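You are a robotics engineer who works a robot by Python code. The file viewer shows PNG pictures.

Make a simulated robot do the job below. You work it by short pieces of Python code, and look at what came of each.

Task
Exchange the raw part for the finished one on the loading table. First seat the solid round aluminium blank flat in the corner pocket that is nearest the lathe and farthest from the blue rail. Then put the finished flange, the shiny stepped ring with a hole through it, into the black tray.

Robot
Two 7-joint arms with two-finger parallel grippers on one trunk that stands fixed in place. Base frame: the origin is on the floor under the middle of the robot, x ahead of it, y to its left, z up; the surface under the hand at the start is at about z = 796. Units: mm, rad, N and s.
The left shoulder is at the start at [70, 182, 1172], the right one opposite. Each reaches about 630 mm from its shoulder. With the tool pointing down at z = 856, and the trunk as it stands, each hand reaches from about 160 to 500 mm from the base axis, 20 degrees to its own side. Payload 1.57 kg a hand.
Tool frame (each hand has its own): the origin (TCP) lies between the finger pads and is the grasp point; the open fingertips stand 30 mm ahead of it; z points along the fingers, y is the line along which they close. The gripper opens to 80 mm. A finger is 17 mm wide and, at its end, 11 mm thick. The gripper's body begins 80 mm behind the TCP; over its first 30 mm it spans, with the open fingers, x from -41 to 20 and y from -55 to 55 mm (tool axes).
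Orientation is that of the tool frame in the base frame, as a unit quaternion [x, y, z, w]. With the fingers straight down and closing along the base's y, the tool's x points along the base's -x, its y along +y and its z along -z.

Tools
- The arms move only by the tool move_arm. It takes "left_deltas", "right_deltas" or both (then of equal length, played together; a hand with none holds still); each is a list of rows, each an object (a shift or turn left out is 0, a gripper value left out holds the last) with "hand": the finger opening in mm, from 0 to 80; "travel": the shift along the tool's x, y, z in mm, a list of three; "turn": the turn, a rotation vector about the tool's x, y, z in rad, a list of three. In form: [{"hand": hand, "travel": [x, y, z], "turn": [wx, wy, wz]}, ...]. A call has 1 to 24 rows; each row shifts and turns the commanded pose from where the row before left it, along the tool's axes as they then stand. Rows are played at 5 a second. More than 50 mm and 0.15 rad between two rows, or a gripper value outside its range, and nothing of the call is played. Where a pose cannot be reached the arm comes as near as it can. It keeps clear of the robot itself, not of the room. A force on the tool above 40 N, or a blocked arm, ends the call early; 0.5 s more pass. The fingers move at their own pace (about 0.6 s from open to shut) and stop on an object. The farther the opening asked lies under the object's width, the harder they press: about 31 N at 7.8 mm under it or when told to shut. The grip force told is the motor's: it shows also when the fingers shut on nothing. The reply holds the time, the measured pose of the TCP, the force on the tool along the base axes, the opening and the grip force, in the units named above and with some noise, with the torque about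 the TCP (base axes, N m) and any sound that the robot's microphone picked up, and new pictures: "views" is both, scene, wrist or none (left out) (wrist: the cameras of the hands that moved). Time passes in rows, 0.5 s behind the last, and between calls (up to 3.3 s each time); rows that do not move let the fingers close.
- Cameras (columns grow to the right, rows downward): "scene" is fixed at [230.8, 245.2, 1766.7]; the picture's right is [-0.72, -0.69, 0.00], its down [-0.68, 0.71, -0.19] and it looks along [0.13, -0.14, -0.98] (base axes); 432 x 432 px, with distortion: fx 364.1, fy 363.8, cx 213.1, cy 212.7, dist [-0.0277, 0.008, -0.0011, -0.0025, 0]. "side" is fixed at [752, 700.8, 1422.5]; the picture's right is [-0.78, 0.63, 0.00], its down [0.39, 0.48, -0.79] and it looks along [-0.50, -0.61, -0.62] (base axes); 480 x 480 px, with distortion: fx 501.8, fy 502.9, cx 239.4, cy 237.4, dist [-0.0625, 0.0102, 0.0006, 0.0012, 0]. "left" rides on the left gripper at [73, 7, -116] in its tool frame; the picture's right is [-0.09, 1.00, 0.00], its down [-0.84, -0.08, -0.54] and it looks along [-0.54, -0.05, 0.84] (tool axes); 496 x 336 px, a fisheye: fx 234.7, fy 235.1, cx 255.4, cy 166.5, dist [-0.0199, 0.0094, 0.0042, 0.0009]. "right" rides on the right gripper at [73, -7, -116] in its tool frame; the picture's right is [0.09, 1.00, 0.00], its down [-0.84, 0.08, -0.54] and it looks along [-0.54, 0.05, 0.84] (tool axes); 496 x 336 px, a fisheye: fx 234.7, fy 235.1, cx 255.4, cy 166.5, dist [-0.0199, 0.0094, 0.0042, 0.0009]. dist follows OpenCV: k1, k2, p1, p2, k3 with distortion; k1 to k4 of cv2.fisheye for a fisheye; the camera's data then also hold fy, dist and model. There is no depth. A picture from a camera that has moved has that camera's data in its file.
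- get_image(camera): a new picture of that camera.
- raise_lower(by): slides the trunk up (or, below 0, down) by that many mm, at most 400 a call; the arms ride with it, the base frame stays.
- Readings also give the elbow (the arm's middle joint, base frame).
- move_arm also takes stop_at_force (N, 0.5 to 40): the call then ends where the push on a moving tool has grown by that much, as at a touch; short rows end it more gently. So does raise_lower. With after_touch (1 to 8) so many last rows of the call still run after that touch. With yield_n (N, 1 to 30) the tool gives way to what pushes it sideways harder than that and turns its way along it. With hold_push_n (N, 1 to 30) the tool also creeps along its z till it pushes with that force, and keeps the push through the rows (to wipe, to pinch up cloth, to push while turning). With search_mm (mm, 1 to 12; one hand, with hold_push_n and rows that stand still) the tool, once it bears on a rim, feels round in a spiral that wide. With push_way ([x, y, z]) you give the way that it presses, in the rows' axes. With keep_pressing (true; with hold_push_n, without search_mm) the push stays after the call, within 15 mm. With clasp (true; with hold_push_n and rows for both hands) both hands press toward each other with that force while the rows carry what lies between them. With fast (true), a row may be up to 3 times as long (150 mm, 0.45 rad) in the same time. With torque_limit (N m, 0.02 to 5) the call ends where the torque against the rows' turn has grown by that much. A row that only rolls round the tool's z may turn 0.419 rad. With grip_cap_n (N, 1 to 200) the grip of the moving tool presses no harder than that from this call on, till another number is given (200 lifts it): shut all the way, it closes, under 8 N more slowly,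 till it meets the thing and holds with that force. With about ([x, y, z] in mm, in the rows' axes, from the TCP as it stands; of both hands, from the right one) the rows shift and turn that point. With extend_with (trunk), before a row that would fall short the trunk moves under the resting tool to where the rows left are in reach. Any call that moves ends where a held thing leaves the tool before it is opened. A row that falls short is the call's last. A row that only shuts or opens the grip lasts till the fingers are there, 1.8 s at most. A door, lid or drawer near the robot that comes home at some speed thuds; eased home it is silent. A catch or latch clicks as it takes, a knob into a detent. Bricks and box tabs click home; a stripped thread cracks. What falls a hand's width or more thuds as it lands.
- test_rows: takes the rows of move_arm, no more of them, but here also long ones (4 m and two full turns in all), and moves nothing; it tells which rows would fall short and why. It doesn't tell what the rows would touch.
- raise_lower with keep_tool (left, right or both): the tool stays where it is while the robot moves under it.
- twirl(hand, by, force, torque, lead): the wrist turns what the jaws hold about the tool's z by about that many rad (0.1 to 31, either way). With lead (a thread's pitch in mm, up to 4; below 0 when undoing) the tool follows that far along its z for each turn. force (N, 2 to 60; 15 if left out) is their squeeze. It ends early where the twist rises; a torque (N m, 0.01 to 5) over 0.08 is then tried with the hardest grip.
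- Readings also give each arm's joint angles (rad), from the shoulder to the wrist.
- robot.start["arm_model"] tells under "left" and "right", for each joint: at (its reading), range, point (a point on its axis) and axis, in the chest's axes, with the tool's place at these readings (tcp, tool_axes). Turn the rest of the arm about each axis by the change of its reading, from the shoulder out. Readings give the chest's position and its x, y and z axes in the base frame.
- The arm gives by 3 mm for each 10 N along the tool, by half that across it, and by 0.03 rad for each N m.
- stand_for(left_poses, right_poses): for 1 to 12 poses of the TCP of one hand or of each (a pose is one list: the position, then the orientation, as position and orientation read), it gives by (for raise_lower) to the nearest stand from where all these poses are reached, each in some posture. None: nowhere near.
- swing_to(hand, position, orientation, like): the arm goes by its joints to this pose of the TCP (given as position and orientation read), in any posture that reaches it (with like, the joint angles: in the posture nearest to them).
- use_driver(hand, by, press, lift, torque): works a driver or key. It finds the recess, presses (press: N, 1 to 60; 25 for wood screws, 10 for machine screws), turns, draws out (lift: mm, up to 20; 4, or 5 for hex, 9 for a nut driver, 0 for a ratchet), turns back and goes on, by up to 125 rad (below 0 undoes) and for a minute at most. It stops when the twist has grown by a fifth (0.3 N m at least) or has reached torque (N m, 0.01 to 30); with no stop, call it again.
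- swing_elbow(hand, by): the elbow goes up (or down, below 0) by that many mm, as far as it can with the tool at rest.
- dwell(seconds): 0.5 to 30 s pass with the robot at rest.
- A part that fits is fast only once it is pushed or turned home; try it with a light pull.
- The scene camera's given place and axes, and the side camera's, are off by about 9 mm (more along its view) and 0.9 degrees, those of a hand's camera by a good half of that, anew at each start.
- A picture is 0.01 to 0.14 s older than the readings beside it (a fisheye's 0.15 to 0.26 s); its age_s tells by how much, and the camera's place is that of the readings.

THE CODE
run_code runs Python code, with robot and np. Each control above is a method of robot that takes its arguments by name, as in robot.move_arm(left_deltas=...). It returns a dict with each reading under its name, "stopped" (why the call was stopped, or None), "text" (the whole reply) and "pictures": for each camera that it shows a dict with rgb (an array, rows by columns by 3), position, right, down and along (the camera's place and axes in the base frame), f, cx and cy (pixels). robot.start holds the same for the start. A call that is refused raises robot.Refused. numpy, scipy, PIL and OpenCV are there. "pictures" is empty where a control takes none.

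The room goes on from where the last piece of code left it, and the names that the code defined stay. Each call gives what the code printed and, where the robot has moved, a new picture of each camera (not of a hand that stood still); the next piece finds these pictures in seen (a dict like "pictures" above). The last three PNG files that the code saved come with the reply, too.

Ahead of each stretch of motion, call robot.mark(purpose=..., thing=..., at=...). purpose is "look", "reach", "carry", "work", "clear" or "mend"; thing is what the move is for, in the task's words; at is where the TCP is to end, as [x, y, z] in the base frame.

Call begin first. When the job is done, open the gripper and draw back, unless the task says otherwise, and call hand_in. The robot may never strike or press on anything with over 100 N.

Request:
begin()

```text
The code runs in /workdir/runs/start0.
time_s: 0.0
left_position: [242.5, 316.0, 1108.9]
left_orientation: [-0.002, 1.0, 0.0, 0.0]
left_wrist_force: [0.3, 0.1, 1.2]
left_torque: [0.0, 0.03, -0.02]
left_grip_width: 80.2
left_grasp_force: 0.0
left_joint angles: [0.37, 2.267, -0.126, 2.025, 2.285, -1.55, 0.271]
left_elbow: [40.4, 348.1, 1309.1]
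right_position: [353.5, -3.1, 1090.7]
right_orientation: [-0.001, 1.0, 0.0, 0.0]
right_wrist_force: [1.2, 0.3, 0.0]
right_torque: [0.02, -0.01, 0.01]
right_grip_width: 79.7
right_grasp_force: 0.0
right_joint angles: [1.937, 0.122, -1.487, 1.349, -1.239, 1.768, -1.864]
right_elbow: [275.3, -185.3, 1255.3]
trunk travel left (down, up): [-810.0, 130.0]
chest position: [2.0, 1.8, 1172.3]
chest axes: [[1.0, 0.0004, -0.002], [-0.0004, 1.0, -0.0015], [0.002, 0.0015, 1.0]]
at 0 s; pictures: scene, right, left, side
```

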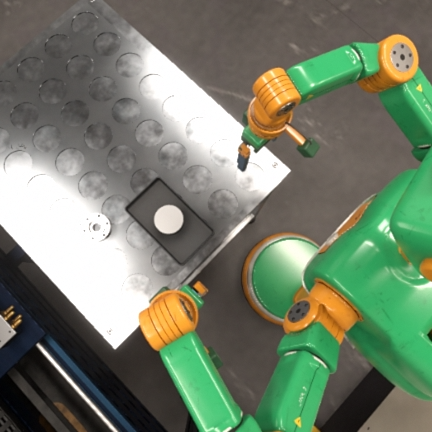

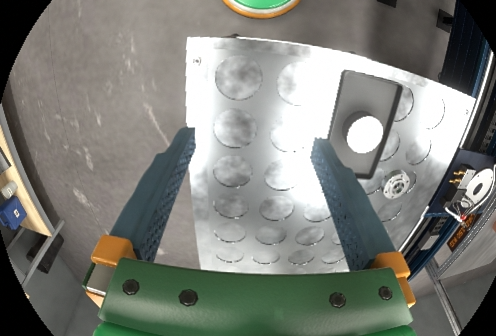

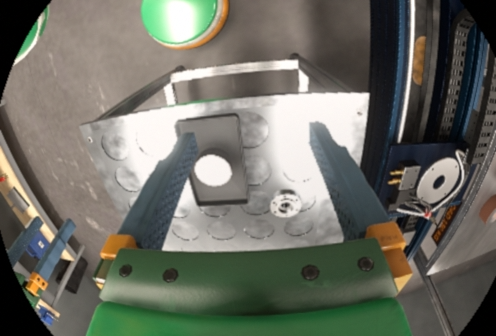

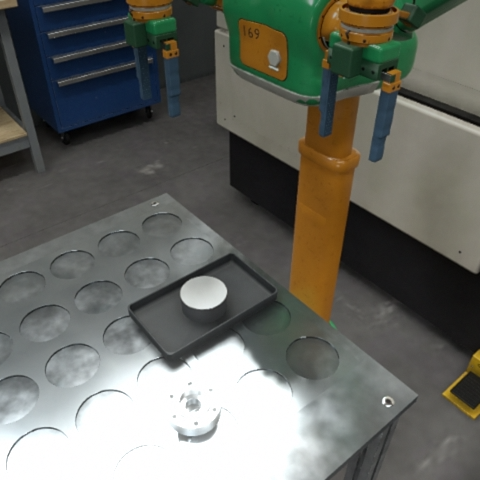

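```python
import cv2, os
from PIL import Image
print(robot.start.keys())
P=robot.start['pictures']
for k,v in P.items():
    print(k,{a:b for a,b in v.items() if a!='rgb'})
    Image.fromarray(v['rgb']).resize((v['rgb'].shape[1]*3,v['rgb'].shape[0]*3),Image.BICUBIC).save(f'{k}0.png')
print(robot.start['arm_model'])
print(os.getcwd())
```

```text
dict_keys(['stopped', 'text', 'time_s', 'left_position', 'left_orientation', 'left_wrist_force', 'left_torque', 'left_grip_width', 'left_grasp_force', 'left_joint angles', 'left_elbow', 'right_position', 'right_orientation', 'right_wrist_force', 'right_torque', 'right_grip_width', 'right_grasp_force', 'right_joint angles', 'right_elbow', 'trunk travel left (down, up)', 'chest position', 'chest axes', 'pictures', 'arm_model'])
scene {'position': array([ 230.8,  245.2, 1766.7]), 'right': array([-0.7231, -0.6908,  0.    ]), 'down': array([-0.6782,  0.7099, -0.1898]), 'along': array([ 0.1311, -0.1372, -0.9818]), 'f': 364.1, 'cx': 213.1, 'cy': 212.7, 'fy': 363.8, 'dist': array([-0.0277,  0.008 , -0.0011, -0.0025,  0.    ]), 'model': 'radial', 'age_s': 0.038}
right {'position': array([ 281.4,   -8.5, 1205.1]), 'right': array([-9.230e-02,  9.957e-01, -9.000e-04]), 'down': array([0.8373, 0.0782, 0.5412]), 'along': array([ 0.5389,  0.0493, -0.841 ]), 'f': 234.7, 'cx': 255.4, 'cy': 166.5, 'fy': 235.1, 'dist': array([-0.0199,  0.0094,  0.0042,  0.0009]), 'model': 'fisheye', 'age_s': 0.19}
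left {'position': array([ 169.2,  323.2, 1225.9]), 'right': array([ 0.0884,  0.9961, -0.001 ]), 'down': array([ 0.836 , -0.0736,  0.5439]), 'along': array([ 0.5417, -0.0489, -0.8392]), 'f': 234.7, 'cx': 255.4, 'cy': 166.5, 'fy': 235.1, 'dist': array([-0.0199,  0.0094,  0.0042,  0.0009]), 'model': 'fisheye', 'age_s': 0.188}
side {'position': array([ 752. ,  700.8, 1422.5]), 'right': array([-0.7768,  0.6298,  0.    ]), 'down': array([ 0.3881,  0.4787, -0.7875]), 'along': array([-0.4959, -0.6117, -0.6163]), 'f': 501.8, 'cx': 239.4, 'cy': 237.4, 'fy': 502.9, 'dist': array([-0.0625,  0.0102,  0.0006,  0.0012,  0.    ]), 'model': 'radial', 'age_s': 0.039}
{'left': {'at': [0.37088, 2.26718, -0.12479, 2.02423, 2.28446, -1.54968, 0.27], 'range': [[-1.15192, 2.96706], [-0.40143, 2.56563], [-2.56563, 2.56563], [0.03491, 2.51327], [-2.86234, 2.86234], [-2.00713, 2.00713], [-3.00197, 3.00197]], 'point': [[67.7, 128.0, 0.1], [67.7, 180.2, 0.2], [52.4, 230.4, 39.4], [38.1, 349.3, 137.1], [105.0, 348.5, 150.7], [237.2, 312.3, 148.3], [237.5, 312.4, 93.3]], 'axis': [[0.0, -1.0, -0.0015], [0.9313, -0.0006, 0.3643], [0.2337, -0.7662, -0.5986], [0.1613, 0.6377, -0.7532], [-0.9643, 0.2643, 0.0172], [-0.2644, -0.9644, -0.004], [-0.0048, -0.0028, 1.0]], 'slides': [False, False, False, False, False, False, False], 'tcp': [238.2, 312.9, -61.7], 'tool_axes': [[-1.0, -0.0025, -0.0048], [-0.0025, 1.0, 0.0028], [0.0048, 0.0028, -1.0]]}, 'right': {'at': [1.93644, 0.12165, -1.48667, 1.34966, -1.23988, 1.76715, -1.86436], 'range': [[-1.15192, 2.96706], [-0.40143, 2.56563], [-2.56563, 2.56563], [0.03491, 2.51327], [-2.86234, 2.86234], [-2.00713, 2.00713], [-3.00197, 3.00197]], 'point': [[67.7, -131.6, -0.3], [67.7, -183.8, -0.3], [128.4, -191.8, 23.0], [271.8, -188.3, 80.3], [310.0, -135.3, 100.3], [348.9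, -6.7, 127.5], [349.0, -6.5, 72.5]], 'axis': [[0.0, -1.0, -0.0015], [0.3595, 0.0014, -0.9332], [0.9263, -0.1219, 0.3566], [-0.3677, -0.0848, 0.9261], [0.2838, 0.9381, 0.1986], [-0.957, 0.29, -0.0025], [0.0035, 0.0027, -1.0]], 'slides': [False, False, False, False, False, False, False], 'tcp': [349.6, -6.1, -82.5], 'tool_axes': [[-1.0, 0.0006, -0.0035], [0.0006, 1.0, 0.0027], [0.0035, 0.0027, -1.0]]}}
/workdir/runs/start0
at 0 s; pictures: right0.png, left0.png, side0.png
```

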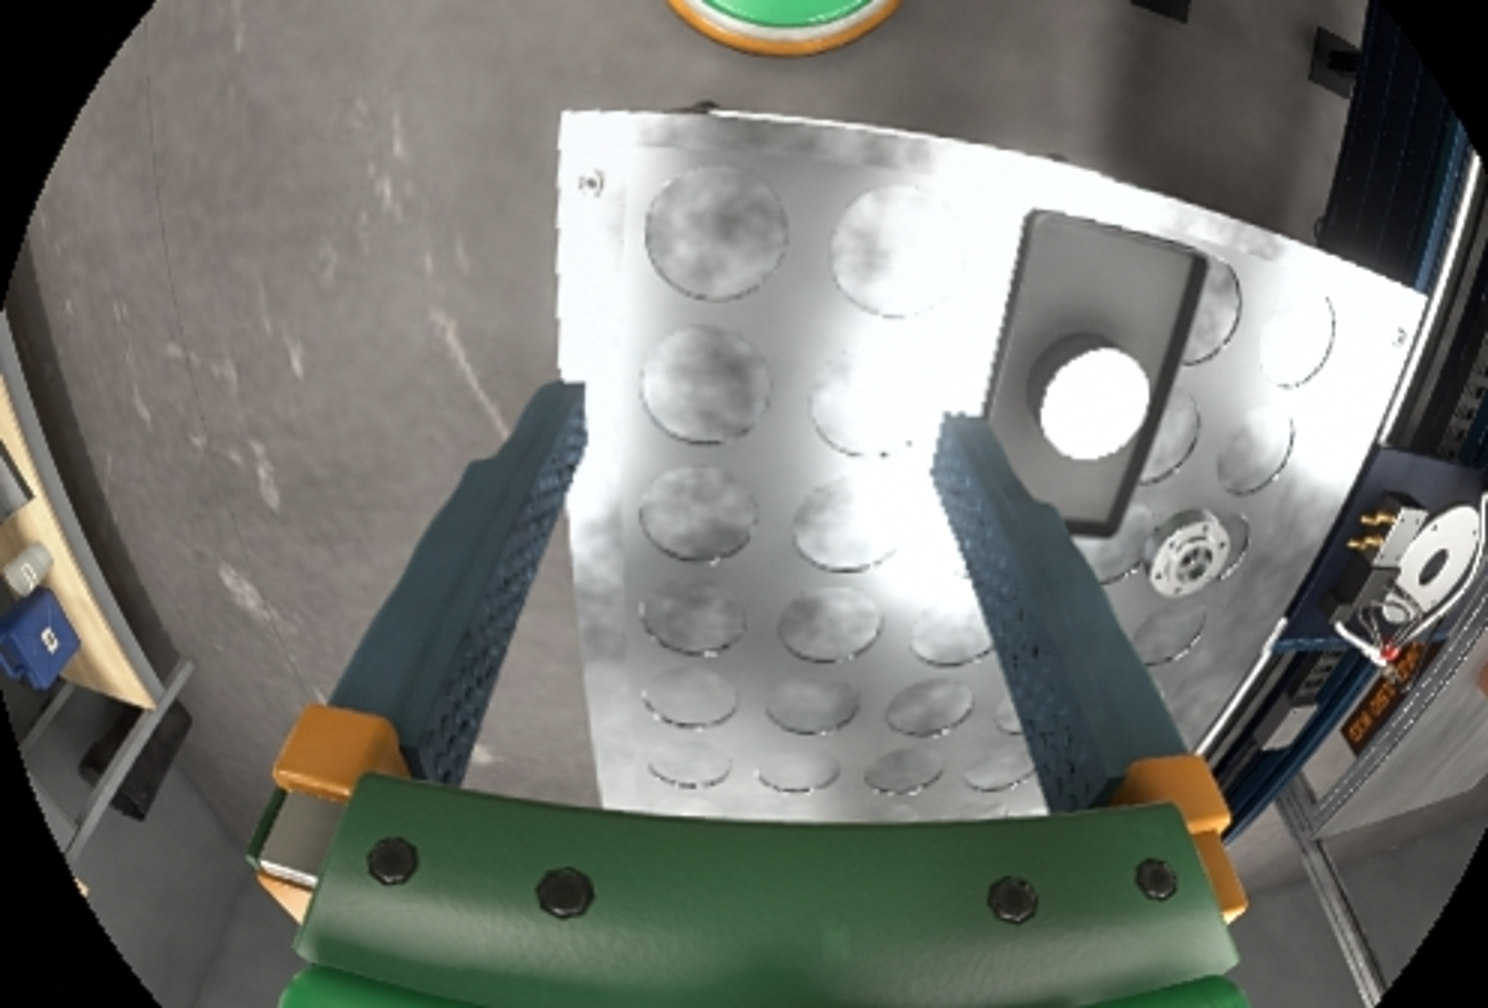

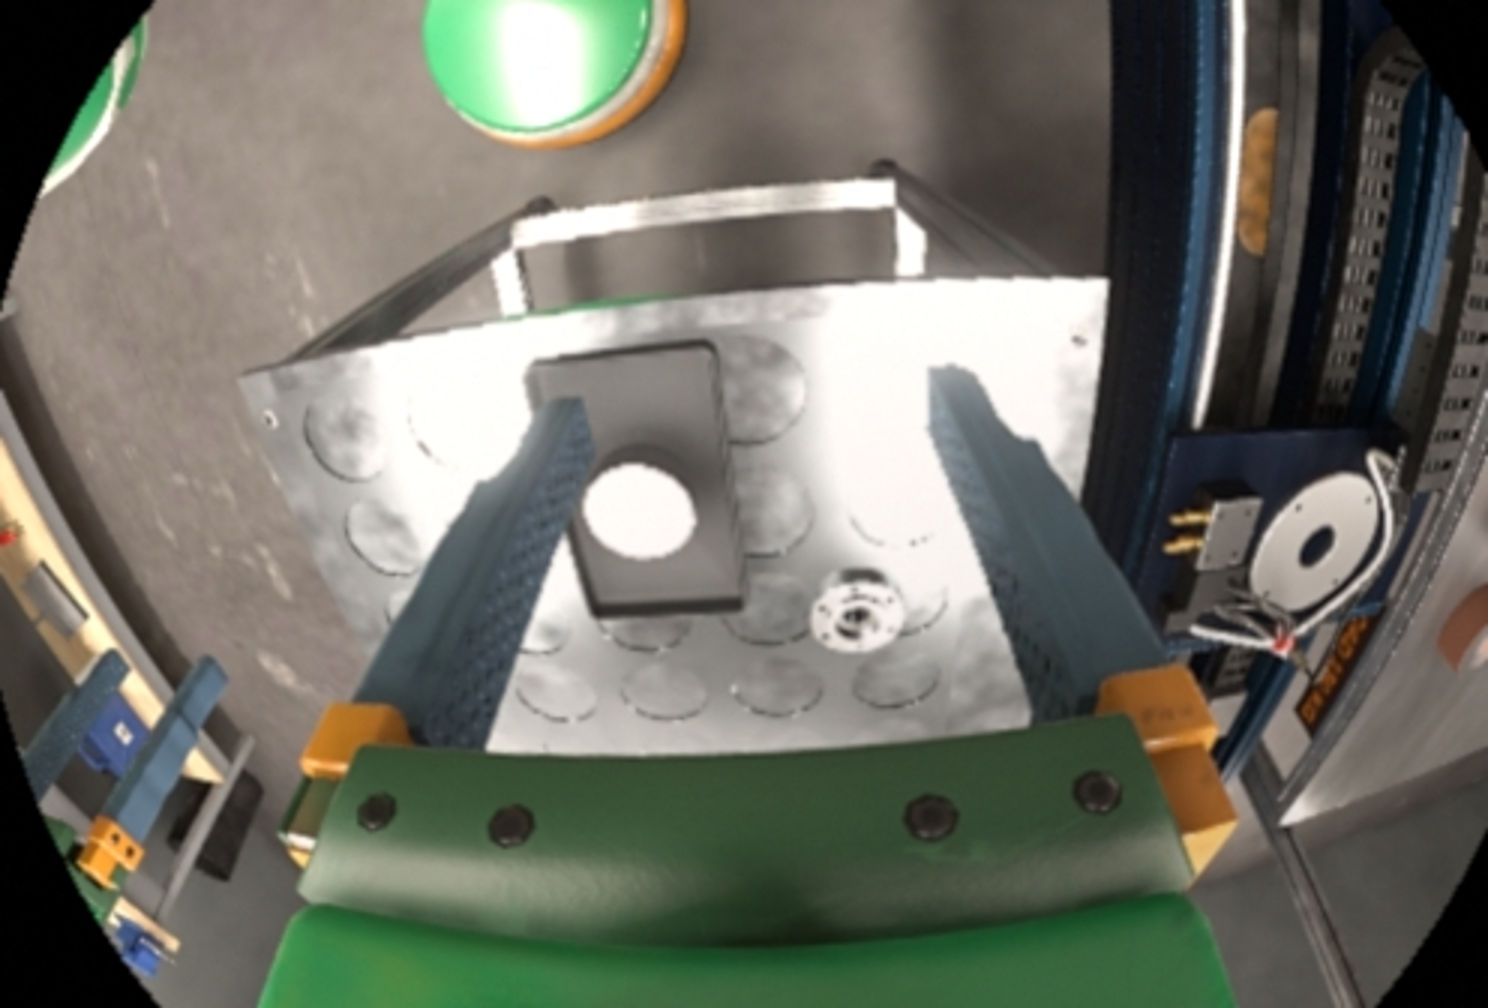

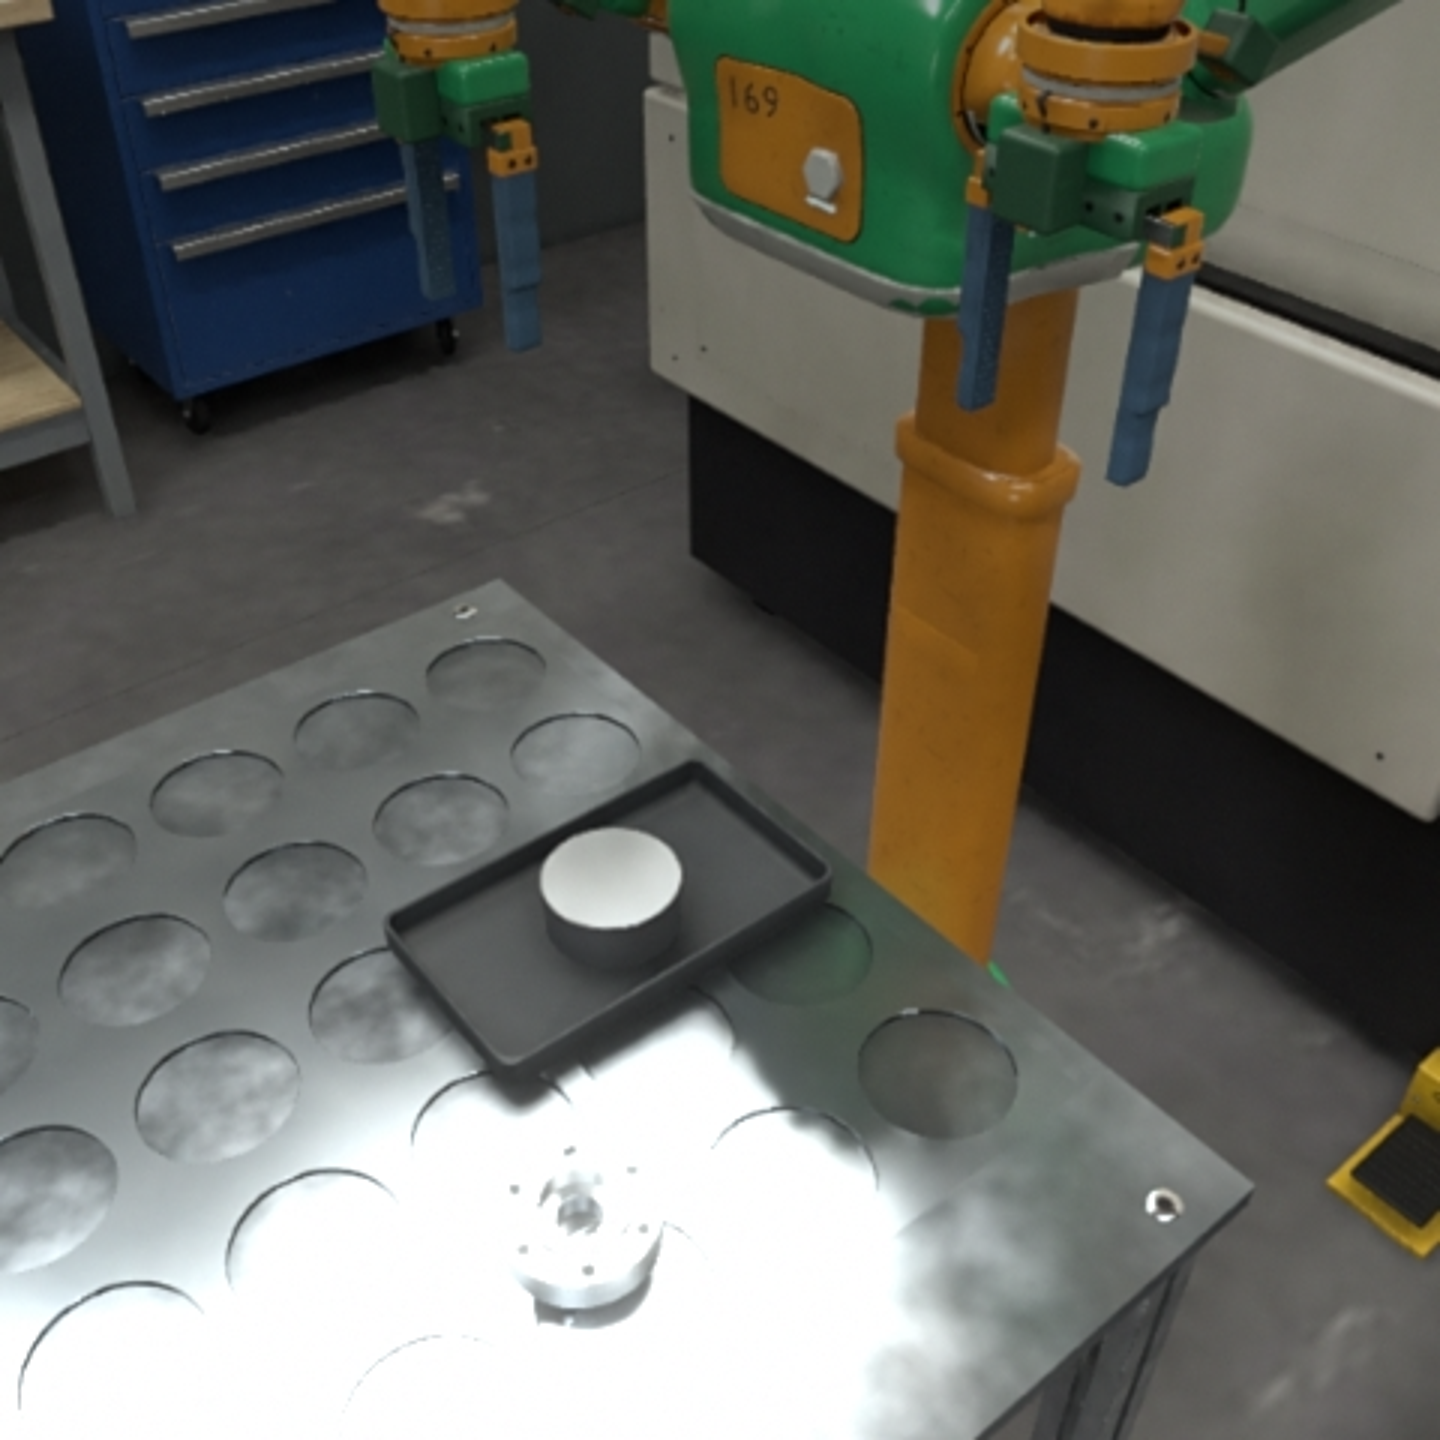

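View /workdir/runs/start0/scene0.png

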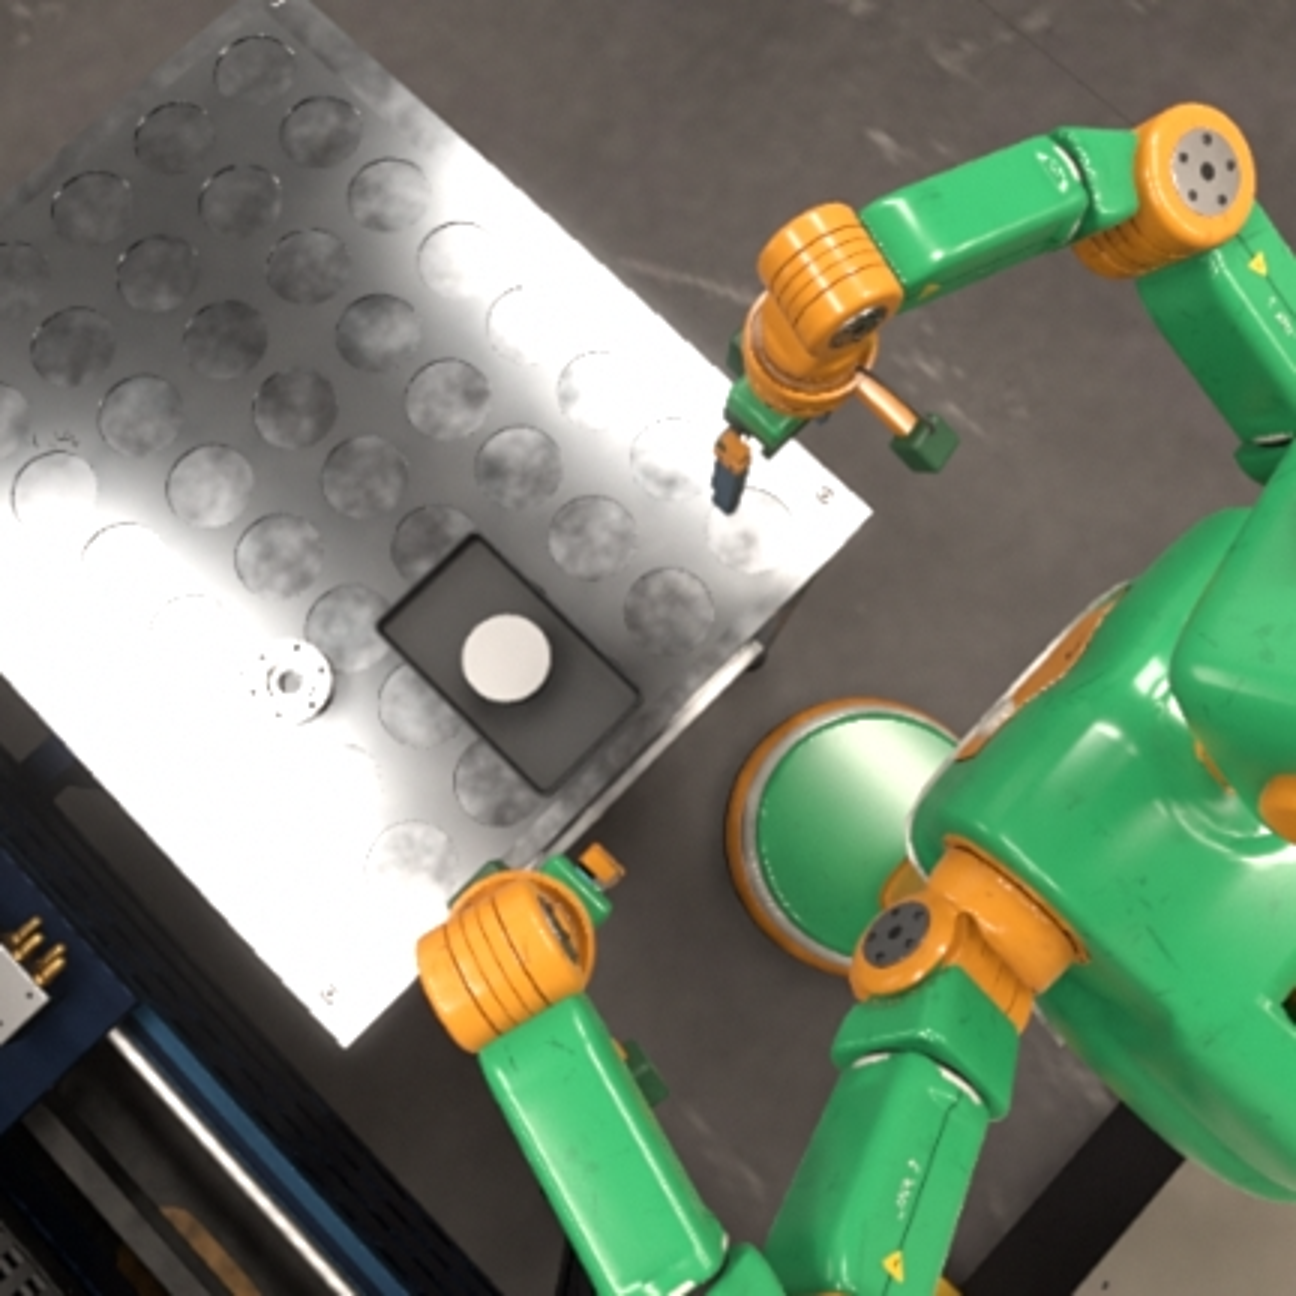

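```python
from scipy.spatial.transform import Rotation as Rot
from scipy.optimize import least_squares
def camR(c): 
    M=np.array([c['right'],c['down'],c['along']],float)
    u,s,vt=np.linalg.svd(M); return u@vt
def proj(c,X):
    X=np.asarray(X,float); sh=X.shape[:-1]
    Q=(X.reshape(-1,3)-c['position'])@camR(c).T
    d=c['dist']
    if c['model']=='fisheye':
        r=np.hypot(Q[:,0],Q[:,1]); th=np.arctan2(r,Q[:,2])
        td=th*(1+d[0]*th**2+d[1]*th**4+d[2]*th**6+d[3]*th**8)
        x=Q[:,0]/np.maximum(r,1e-9)*td; y=Q[:,1]/np.maximum(r,1e-9)*td
    else:
        a=Q[:,0]/Q[:,2]; b=Q[:,1]/Q[:,2]; r2=a*a+b*b
        k=1+d[0]*r2+d[1]*r2**2+d[4]*r2**3
        x=a*k+2*d[2]*a*b+d[3]*(r2+2*a*a); y=b*k+d[2]*(r2+2*b*b)+2*d[3]*a*b
    return np.stack([c['f']*x+c['cx'],c['fy']*y+c['cy']],-1).reshape(*sh,2)
def ray(c,uv):
    uv=np.asarray(uv,float).reshape(-1,1,2)
    K=np.array([[c['f'],0,c['cx']],[0,c['fy'],c['cy']],[0,0,1]])
    if c['model']=='fisheye': n=cv2.fisheye.undistortPoints(uv,K,np.array(c['dist']))
    else: n=cv2.undistortPoints(uv,K,np.array(c['dist']))
    n=n.reshape(-1,2); D=np.c_[n,np.ones(len(n))]@camR(c)
    return D/np.linalg.norm(D,axis=1,keepdims=True)
def onz(c,uv,z):
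    D=ray(c,uv); t=(z-c['position'][2])/D[:,2]
    return c['position']+D*t[:,None]
def tri(obs):
    A=np.zeros((3,3));b=np.zeros(3);L=[]
    for c,uv in obs:
        d=ray(c,uv)[0];M=np.eye(3)-np.outer(d,d);A+=M;b+=M@c['position'];L.append((M,c['position']))
    X=np.linalg.solve(A,b)
    return X,[round(float(np.linalg.norm(M@(X-p))),1) for M,p in L]
def ortho(c,z,xr,yr,s=2,grid=50):
    xs=np.arange(xr[1],xr[0],-1/s); ys=np.arange(yr[1],yr[0],-1/s)
    Y,X=np.meshgrid(ys,xs)
    uv=proj(c,np.stack([X,Y,np.full_like(X,z)],-1)).astype(np.float32)
    im=cv2.remap(c['rgb'],uv[...,0],uv[...,1],cv2.INTER_CUBIC)
    if grid:
        for x in range(int(np.ceil(xr[0]/grid)*grid),int(xr[1]),grid):
            r=int((xr[1]-x)*s); cv2.putText(im,str(x),(0,r),0,0.4,(255,0,0),1)
            for y in range(int(np.ceil(yr[0]/grid)*grid),int(yr[1]),grid):
                q=int((yr[1]-y)*s); cv2.drawMarker(im,(q,r),(255,0,0),0,6)
                cv2.putText(im,str(y),(q,12),0,0.4,(255,0,0),1)
    return im
for k in ['scene','side','right']:
    Image.fromarray(ortho(P[k],796,(180,650),(-100,520),2)).save(f'o_{k}.png')
```

```text
at 0 s; pictures: o_scene.png, o_side.png, o_right.png
```

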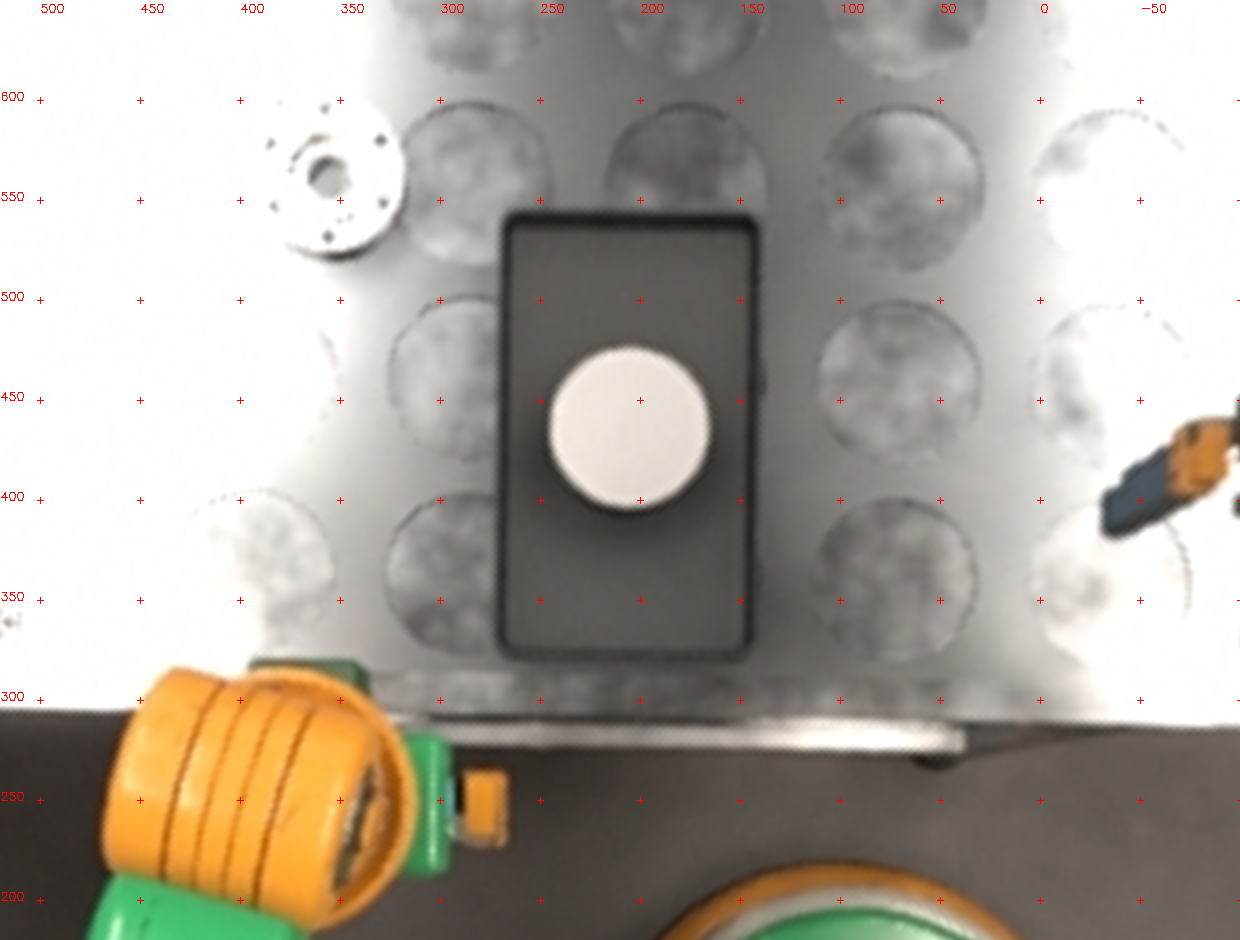

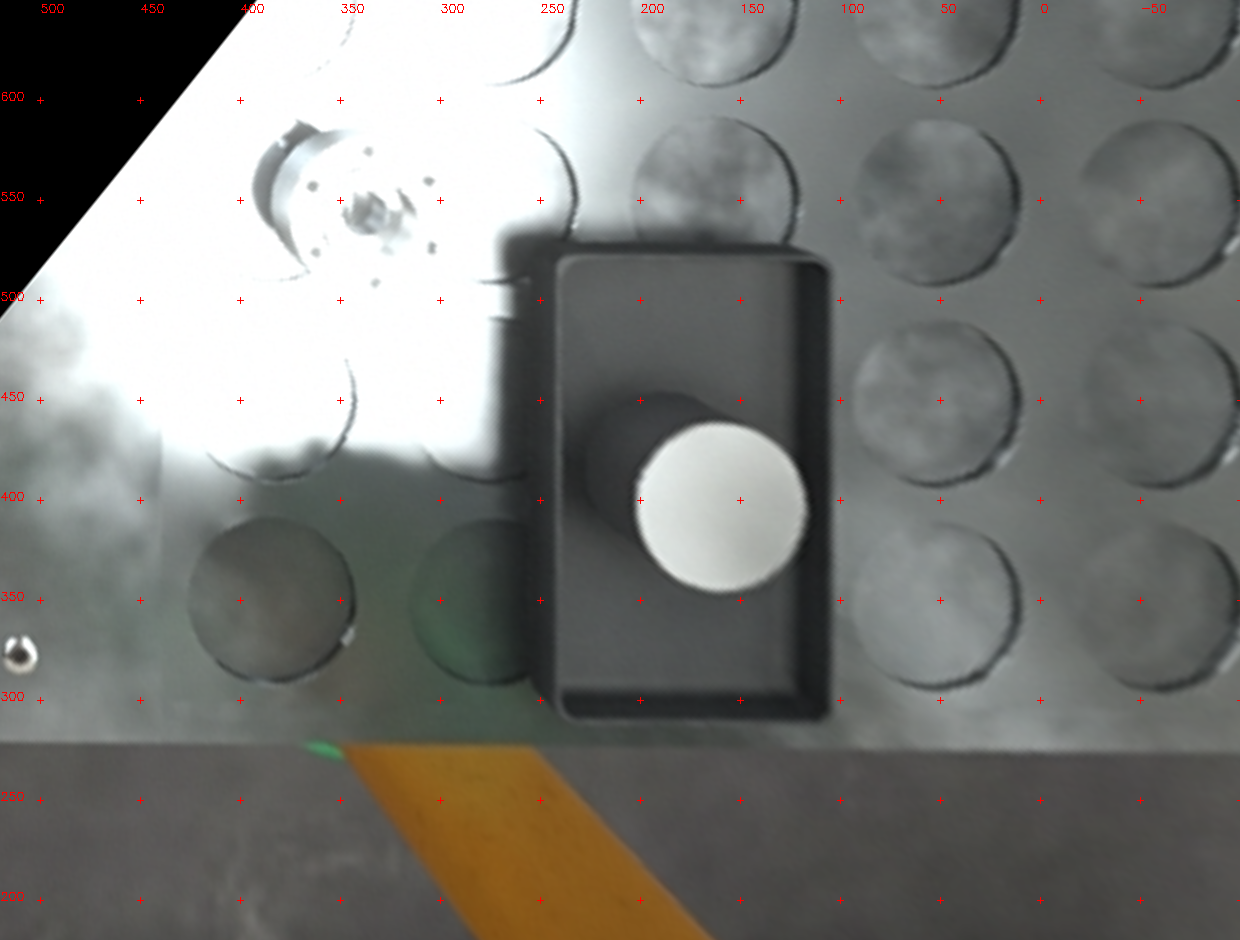

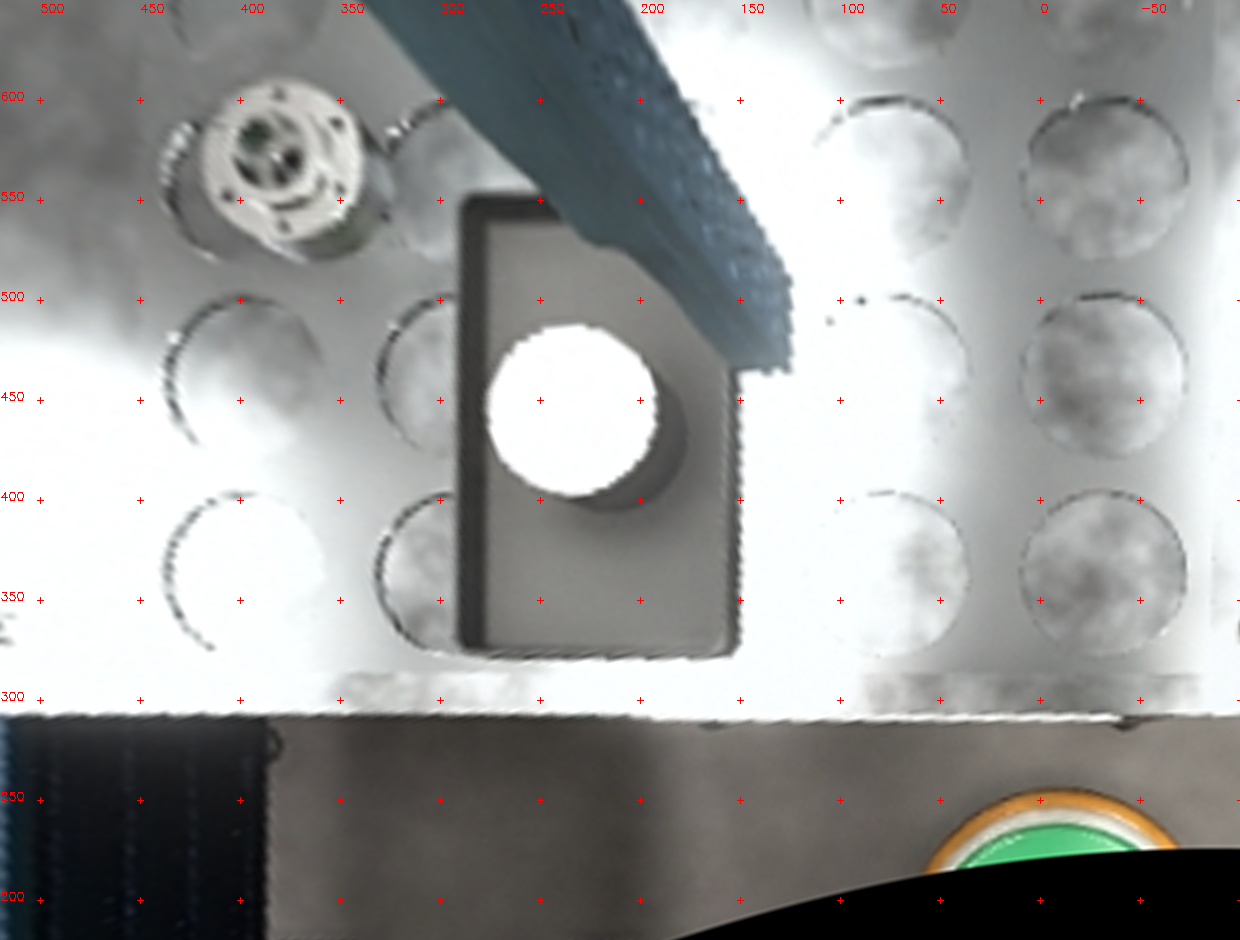

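```python
def avg(cam,n=6):
    L=[robot.get_image(camera=cam)['pictures'][cam] for _ in range(n)]
    c=dict(L[-1]); c['rgbf']=np.mean([l['rgb'].astype(float) for l in L],0); c['rgb']=np.clip(c['rgbf']+.5,0,255).astype(np.uint8)
    for k in ['position','right','down','along']: c[k]=np.mean([l[k] for l in L],0)
    c['spread']=np.std([l['position'] for l in L],0)
    return c
r=robot.get_image(camera='left'); print(r['text']); print(r.keys())
A0={k:avg(k) for k in ['scene','side','left','right']}
for k in A0: print(k,A0[k]['position'],A0[k]['spread'],A0[k]['along'])
def crop(c,u,v,h,s=10,gam=1):
    im=c['rgb'][v-h:v+h,u-h:u+h]
    im=(255*(im/255.)**gam).astype(np.uint8)
    return cv2.resize(im,None,fx=s,fy=s,interpolation=cv2.INTER_CUBIC)
Image.fromarray(np.vstack([np.hstack([crop(A0['scene'],97,227,32,10,2),crop(A0['side'],194,410,32,10,3)]),np.hstack([crop(A0['left'],286,204,32),crop(A0['right'],397,185,32)])])).save('fl.png')
```

```text
taken
dict_keys(['stopped', 'text', 'taken', 'pictures'])
scene [ 230.8  245.2 1766.7] [2.84217094e-14 2.84217094e-14 0.00000000e+00] [ 0.1311 -0.1372 -0.9818]
side [ 752.   700.8 1422.5] [0.00000000e+00 1.13686838e-13 0.00000000e+00] [-0.4959 -0.6117 -0.6163]
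left [ 169.2  323.2 1225.9] [2.84217094e-14 0.00000000e+00 2.27373675e-13] [ 0.5417 -0.0489 -0.8392]
right [ 281.4   -8.5 1205.1] [5.68434189e-14 0.00000000e+00 2.27373675e-13] [ 0.5389  0.0493 -0.841 ]
at 0 s; pictures: fl.png
```

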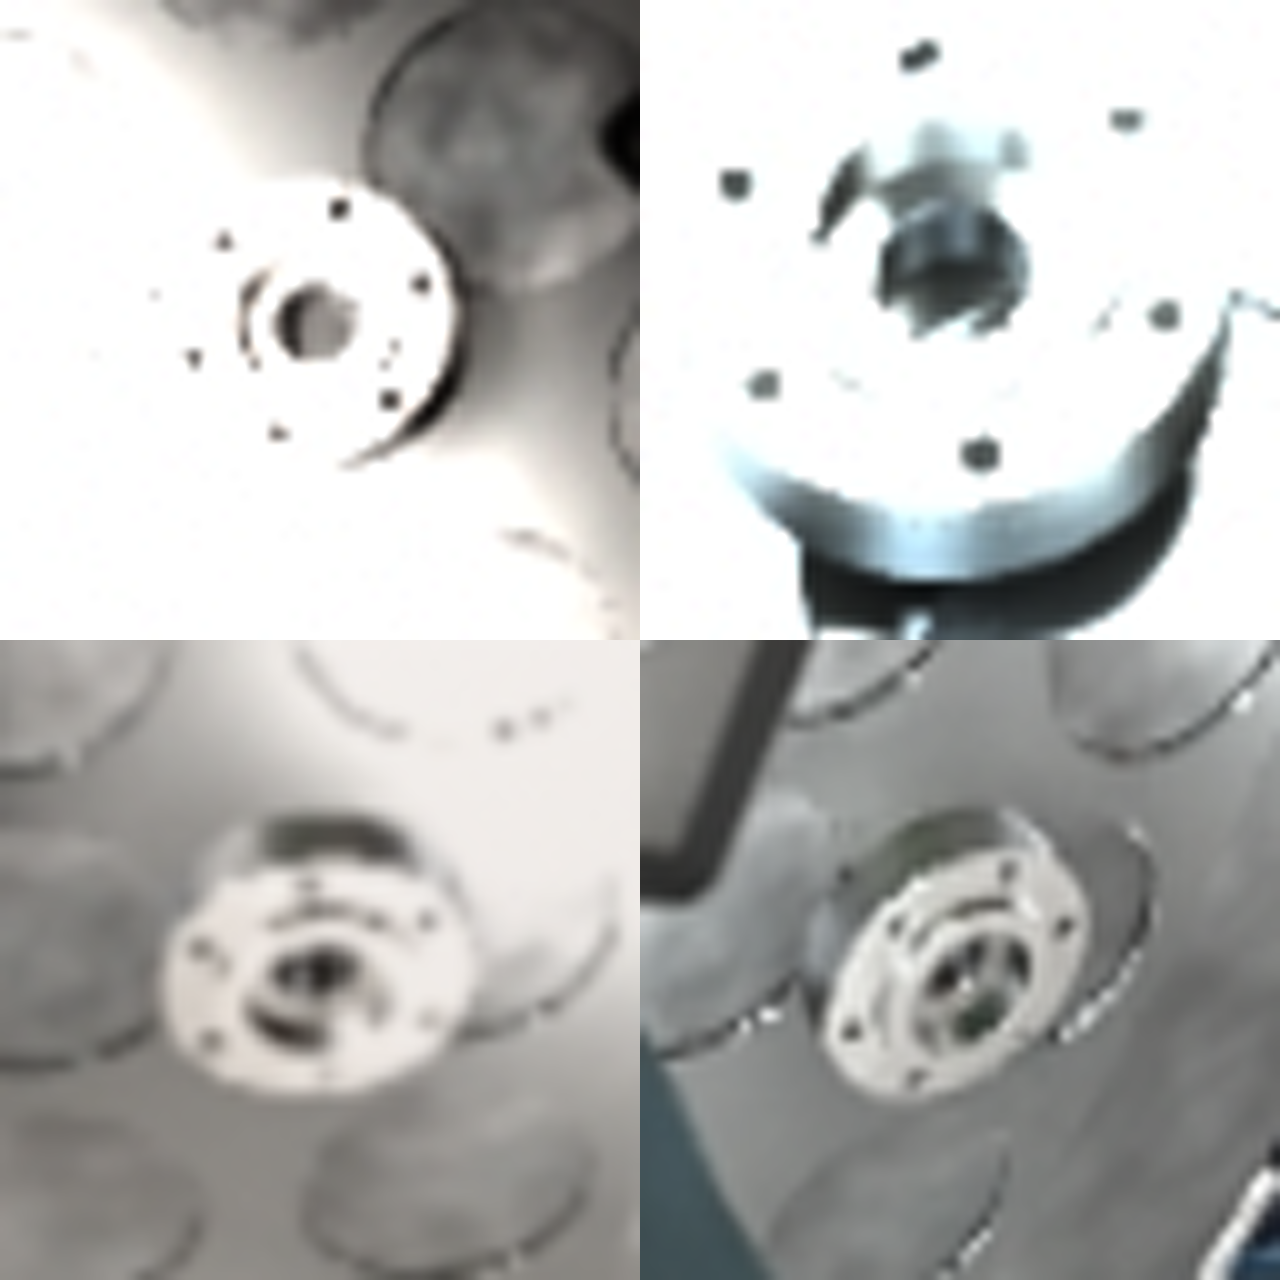

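```python
S=robot.start
def pose(r,h): return np.array(r[h+'_position'],float),Rot.from_quat(r[h+'_orientation'])
def zoom(c,u0,v0,u1,v1,s=8,pts=None,gam=1,grid=10):
    im=c['rgb'][v0:v1,u0:u1]; im=(255*(im/255.)**gam).astype(np.uint8)
    im=cv2.resize(im,None,fx=s,fy=s,interpolation=cv2.INTER_CUBIC)
    f=lambda u,v:(int(round((u-u0+.5)*s-.5)),int(round((v-v0+.5)*s-.5)))
    if grid:
        for u in range(-(-u0//grid)*grid,u1,grid):
            cv2.putText(im,str(u),(f(u,0)[0]-10,10),0,0.35,(255,255,0),1)
            for v in range(-(-v0//grid)*grid,v1,grid):
                cv2.circle(im,f(u,v),1,(255,160,0),-1); cv2.putText(im,str(v),(0,f(0,v)[1]+3),0,0.35,(255,255,0),1)
    if pts is not None:
        for p in pts: cv2.circle(im,f(*p),2,(255,0,0),-1)
    return im
def tips(r,h):
    p,R=pose(r,h); w=r[h+'_grip_width']/2
    return p+R.apply([[x,s*y,30] for s in(-1,1) for y in (w,w+11) for x in(-8.5,8.5)])
a=zoom(A0['side'],120,30,200,125,8,proj(A0['side'],tips(S,'right')),0.6)
b=zoom(A0['side'],310,75,410,170,8,proj(A0['side'],tips(S,'left')),0.6)
Image.fromarray(np.hstack([a,b])).save('a.png')
for h in ['left','right']:
    Image.fromarray(np.hstack([zoom(A0[h],100,110,210,260,6,proj(A0[h],tips(S,h)),.7),zoom(A0[h],295,110,405,260,6,proj(A0[h],tips(S,h)),.7)])).save(h+'f.png')
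```

```text
at 0 s; pictures: a.png, leftf.png, rightf.png
```

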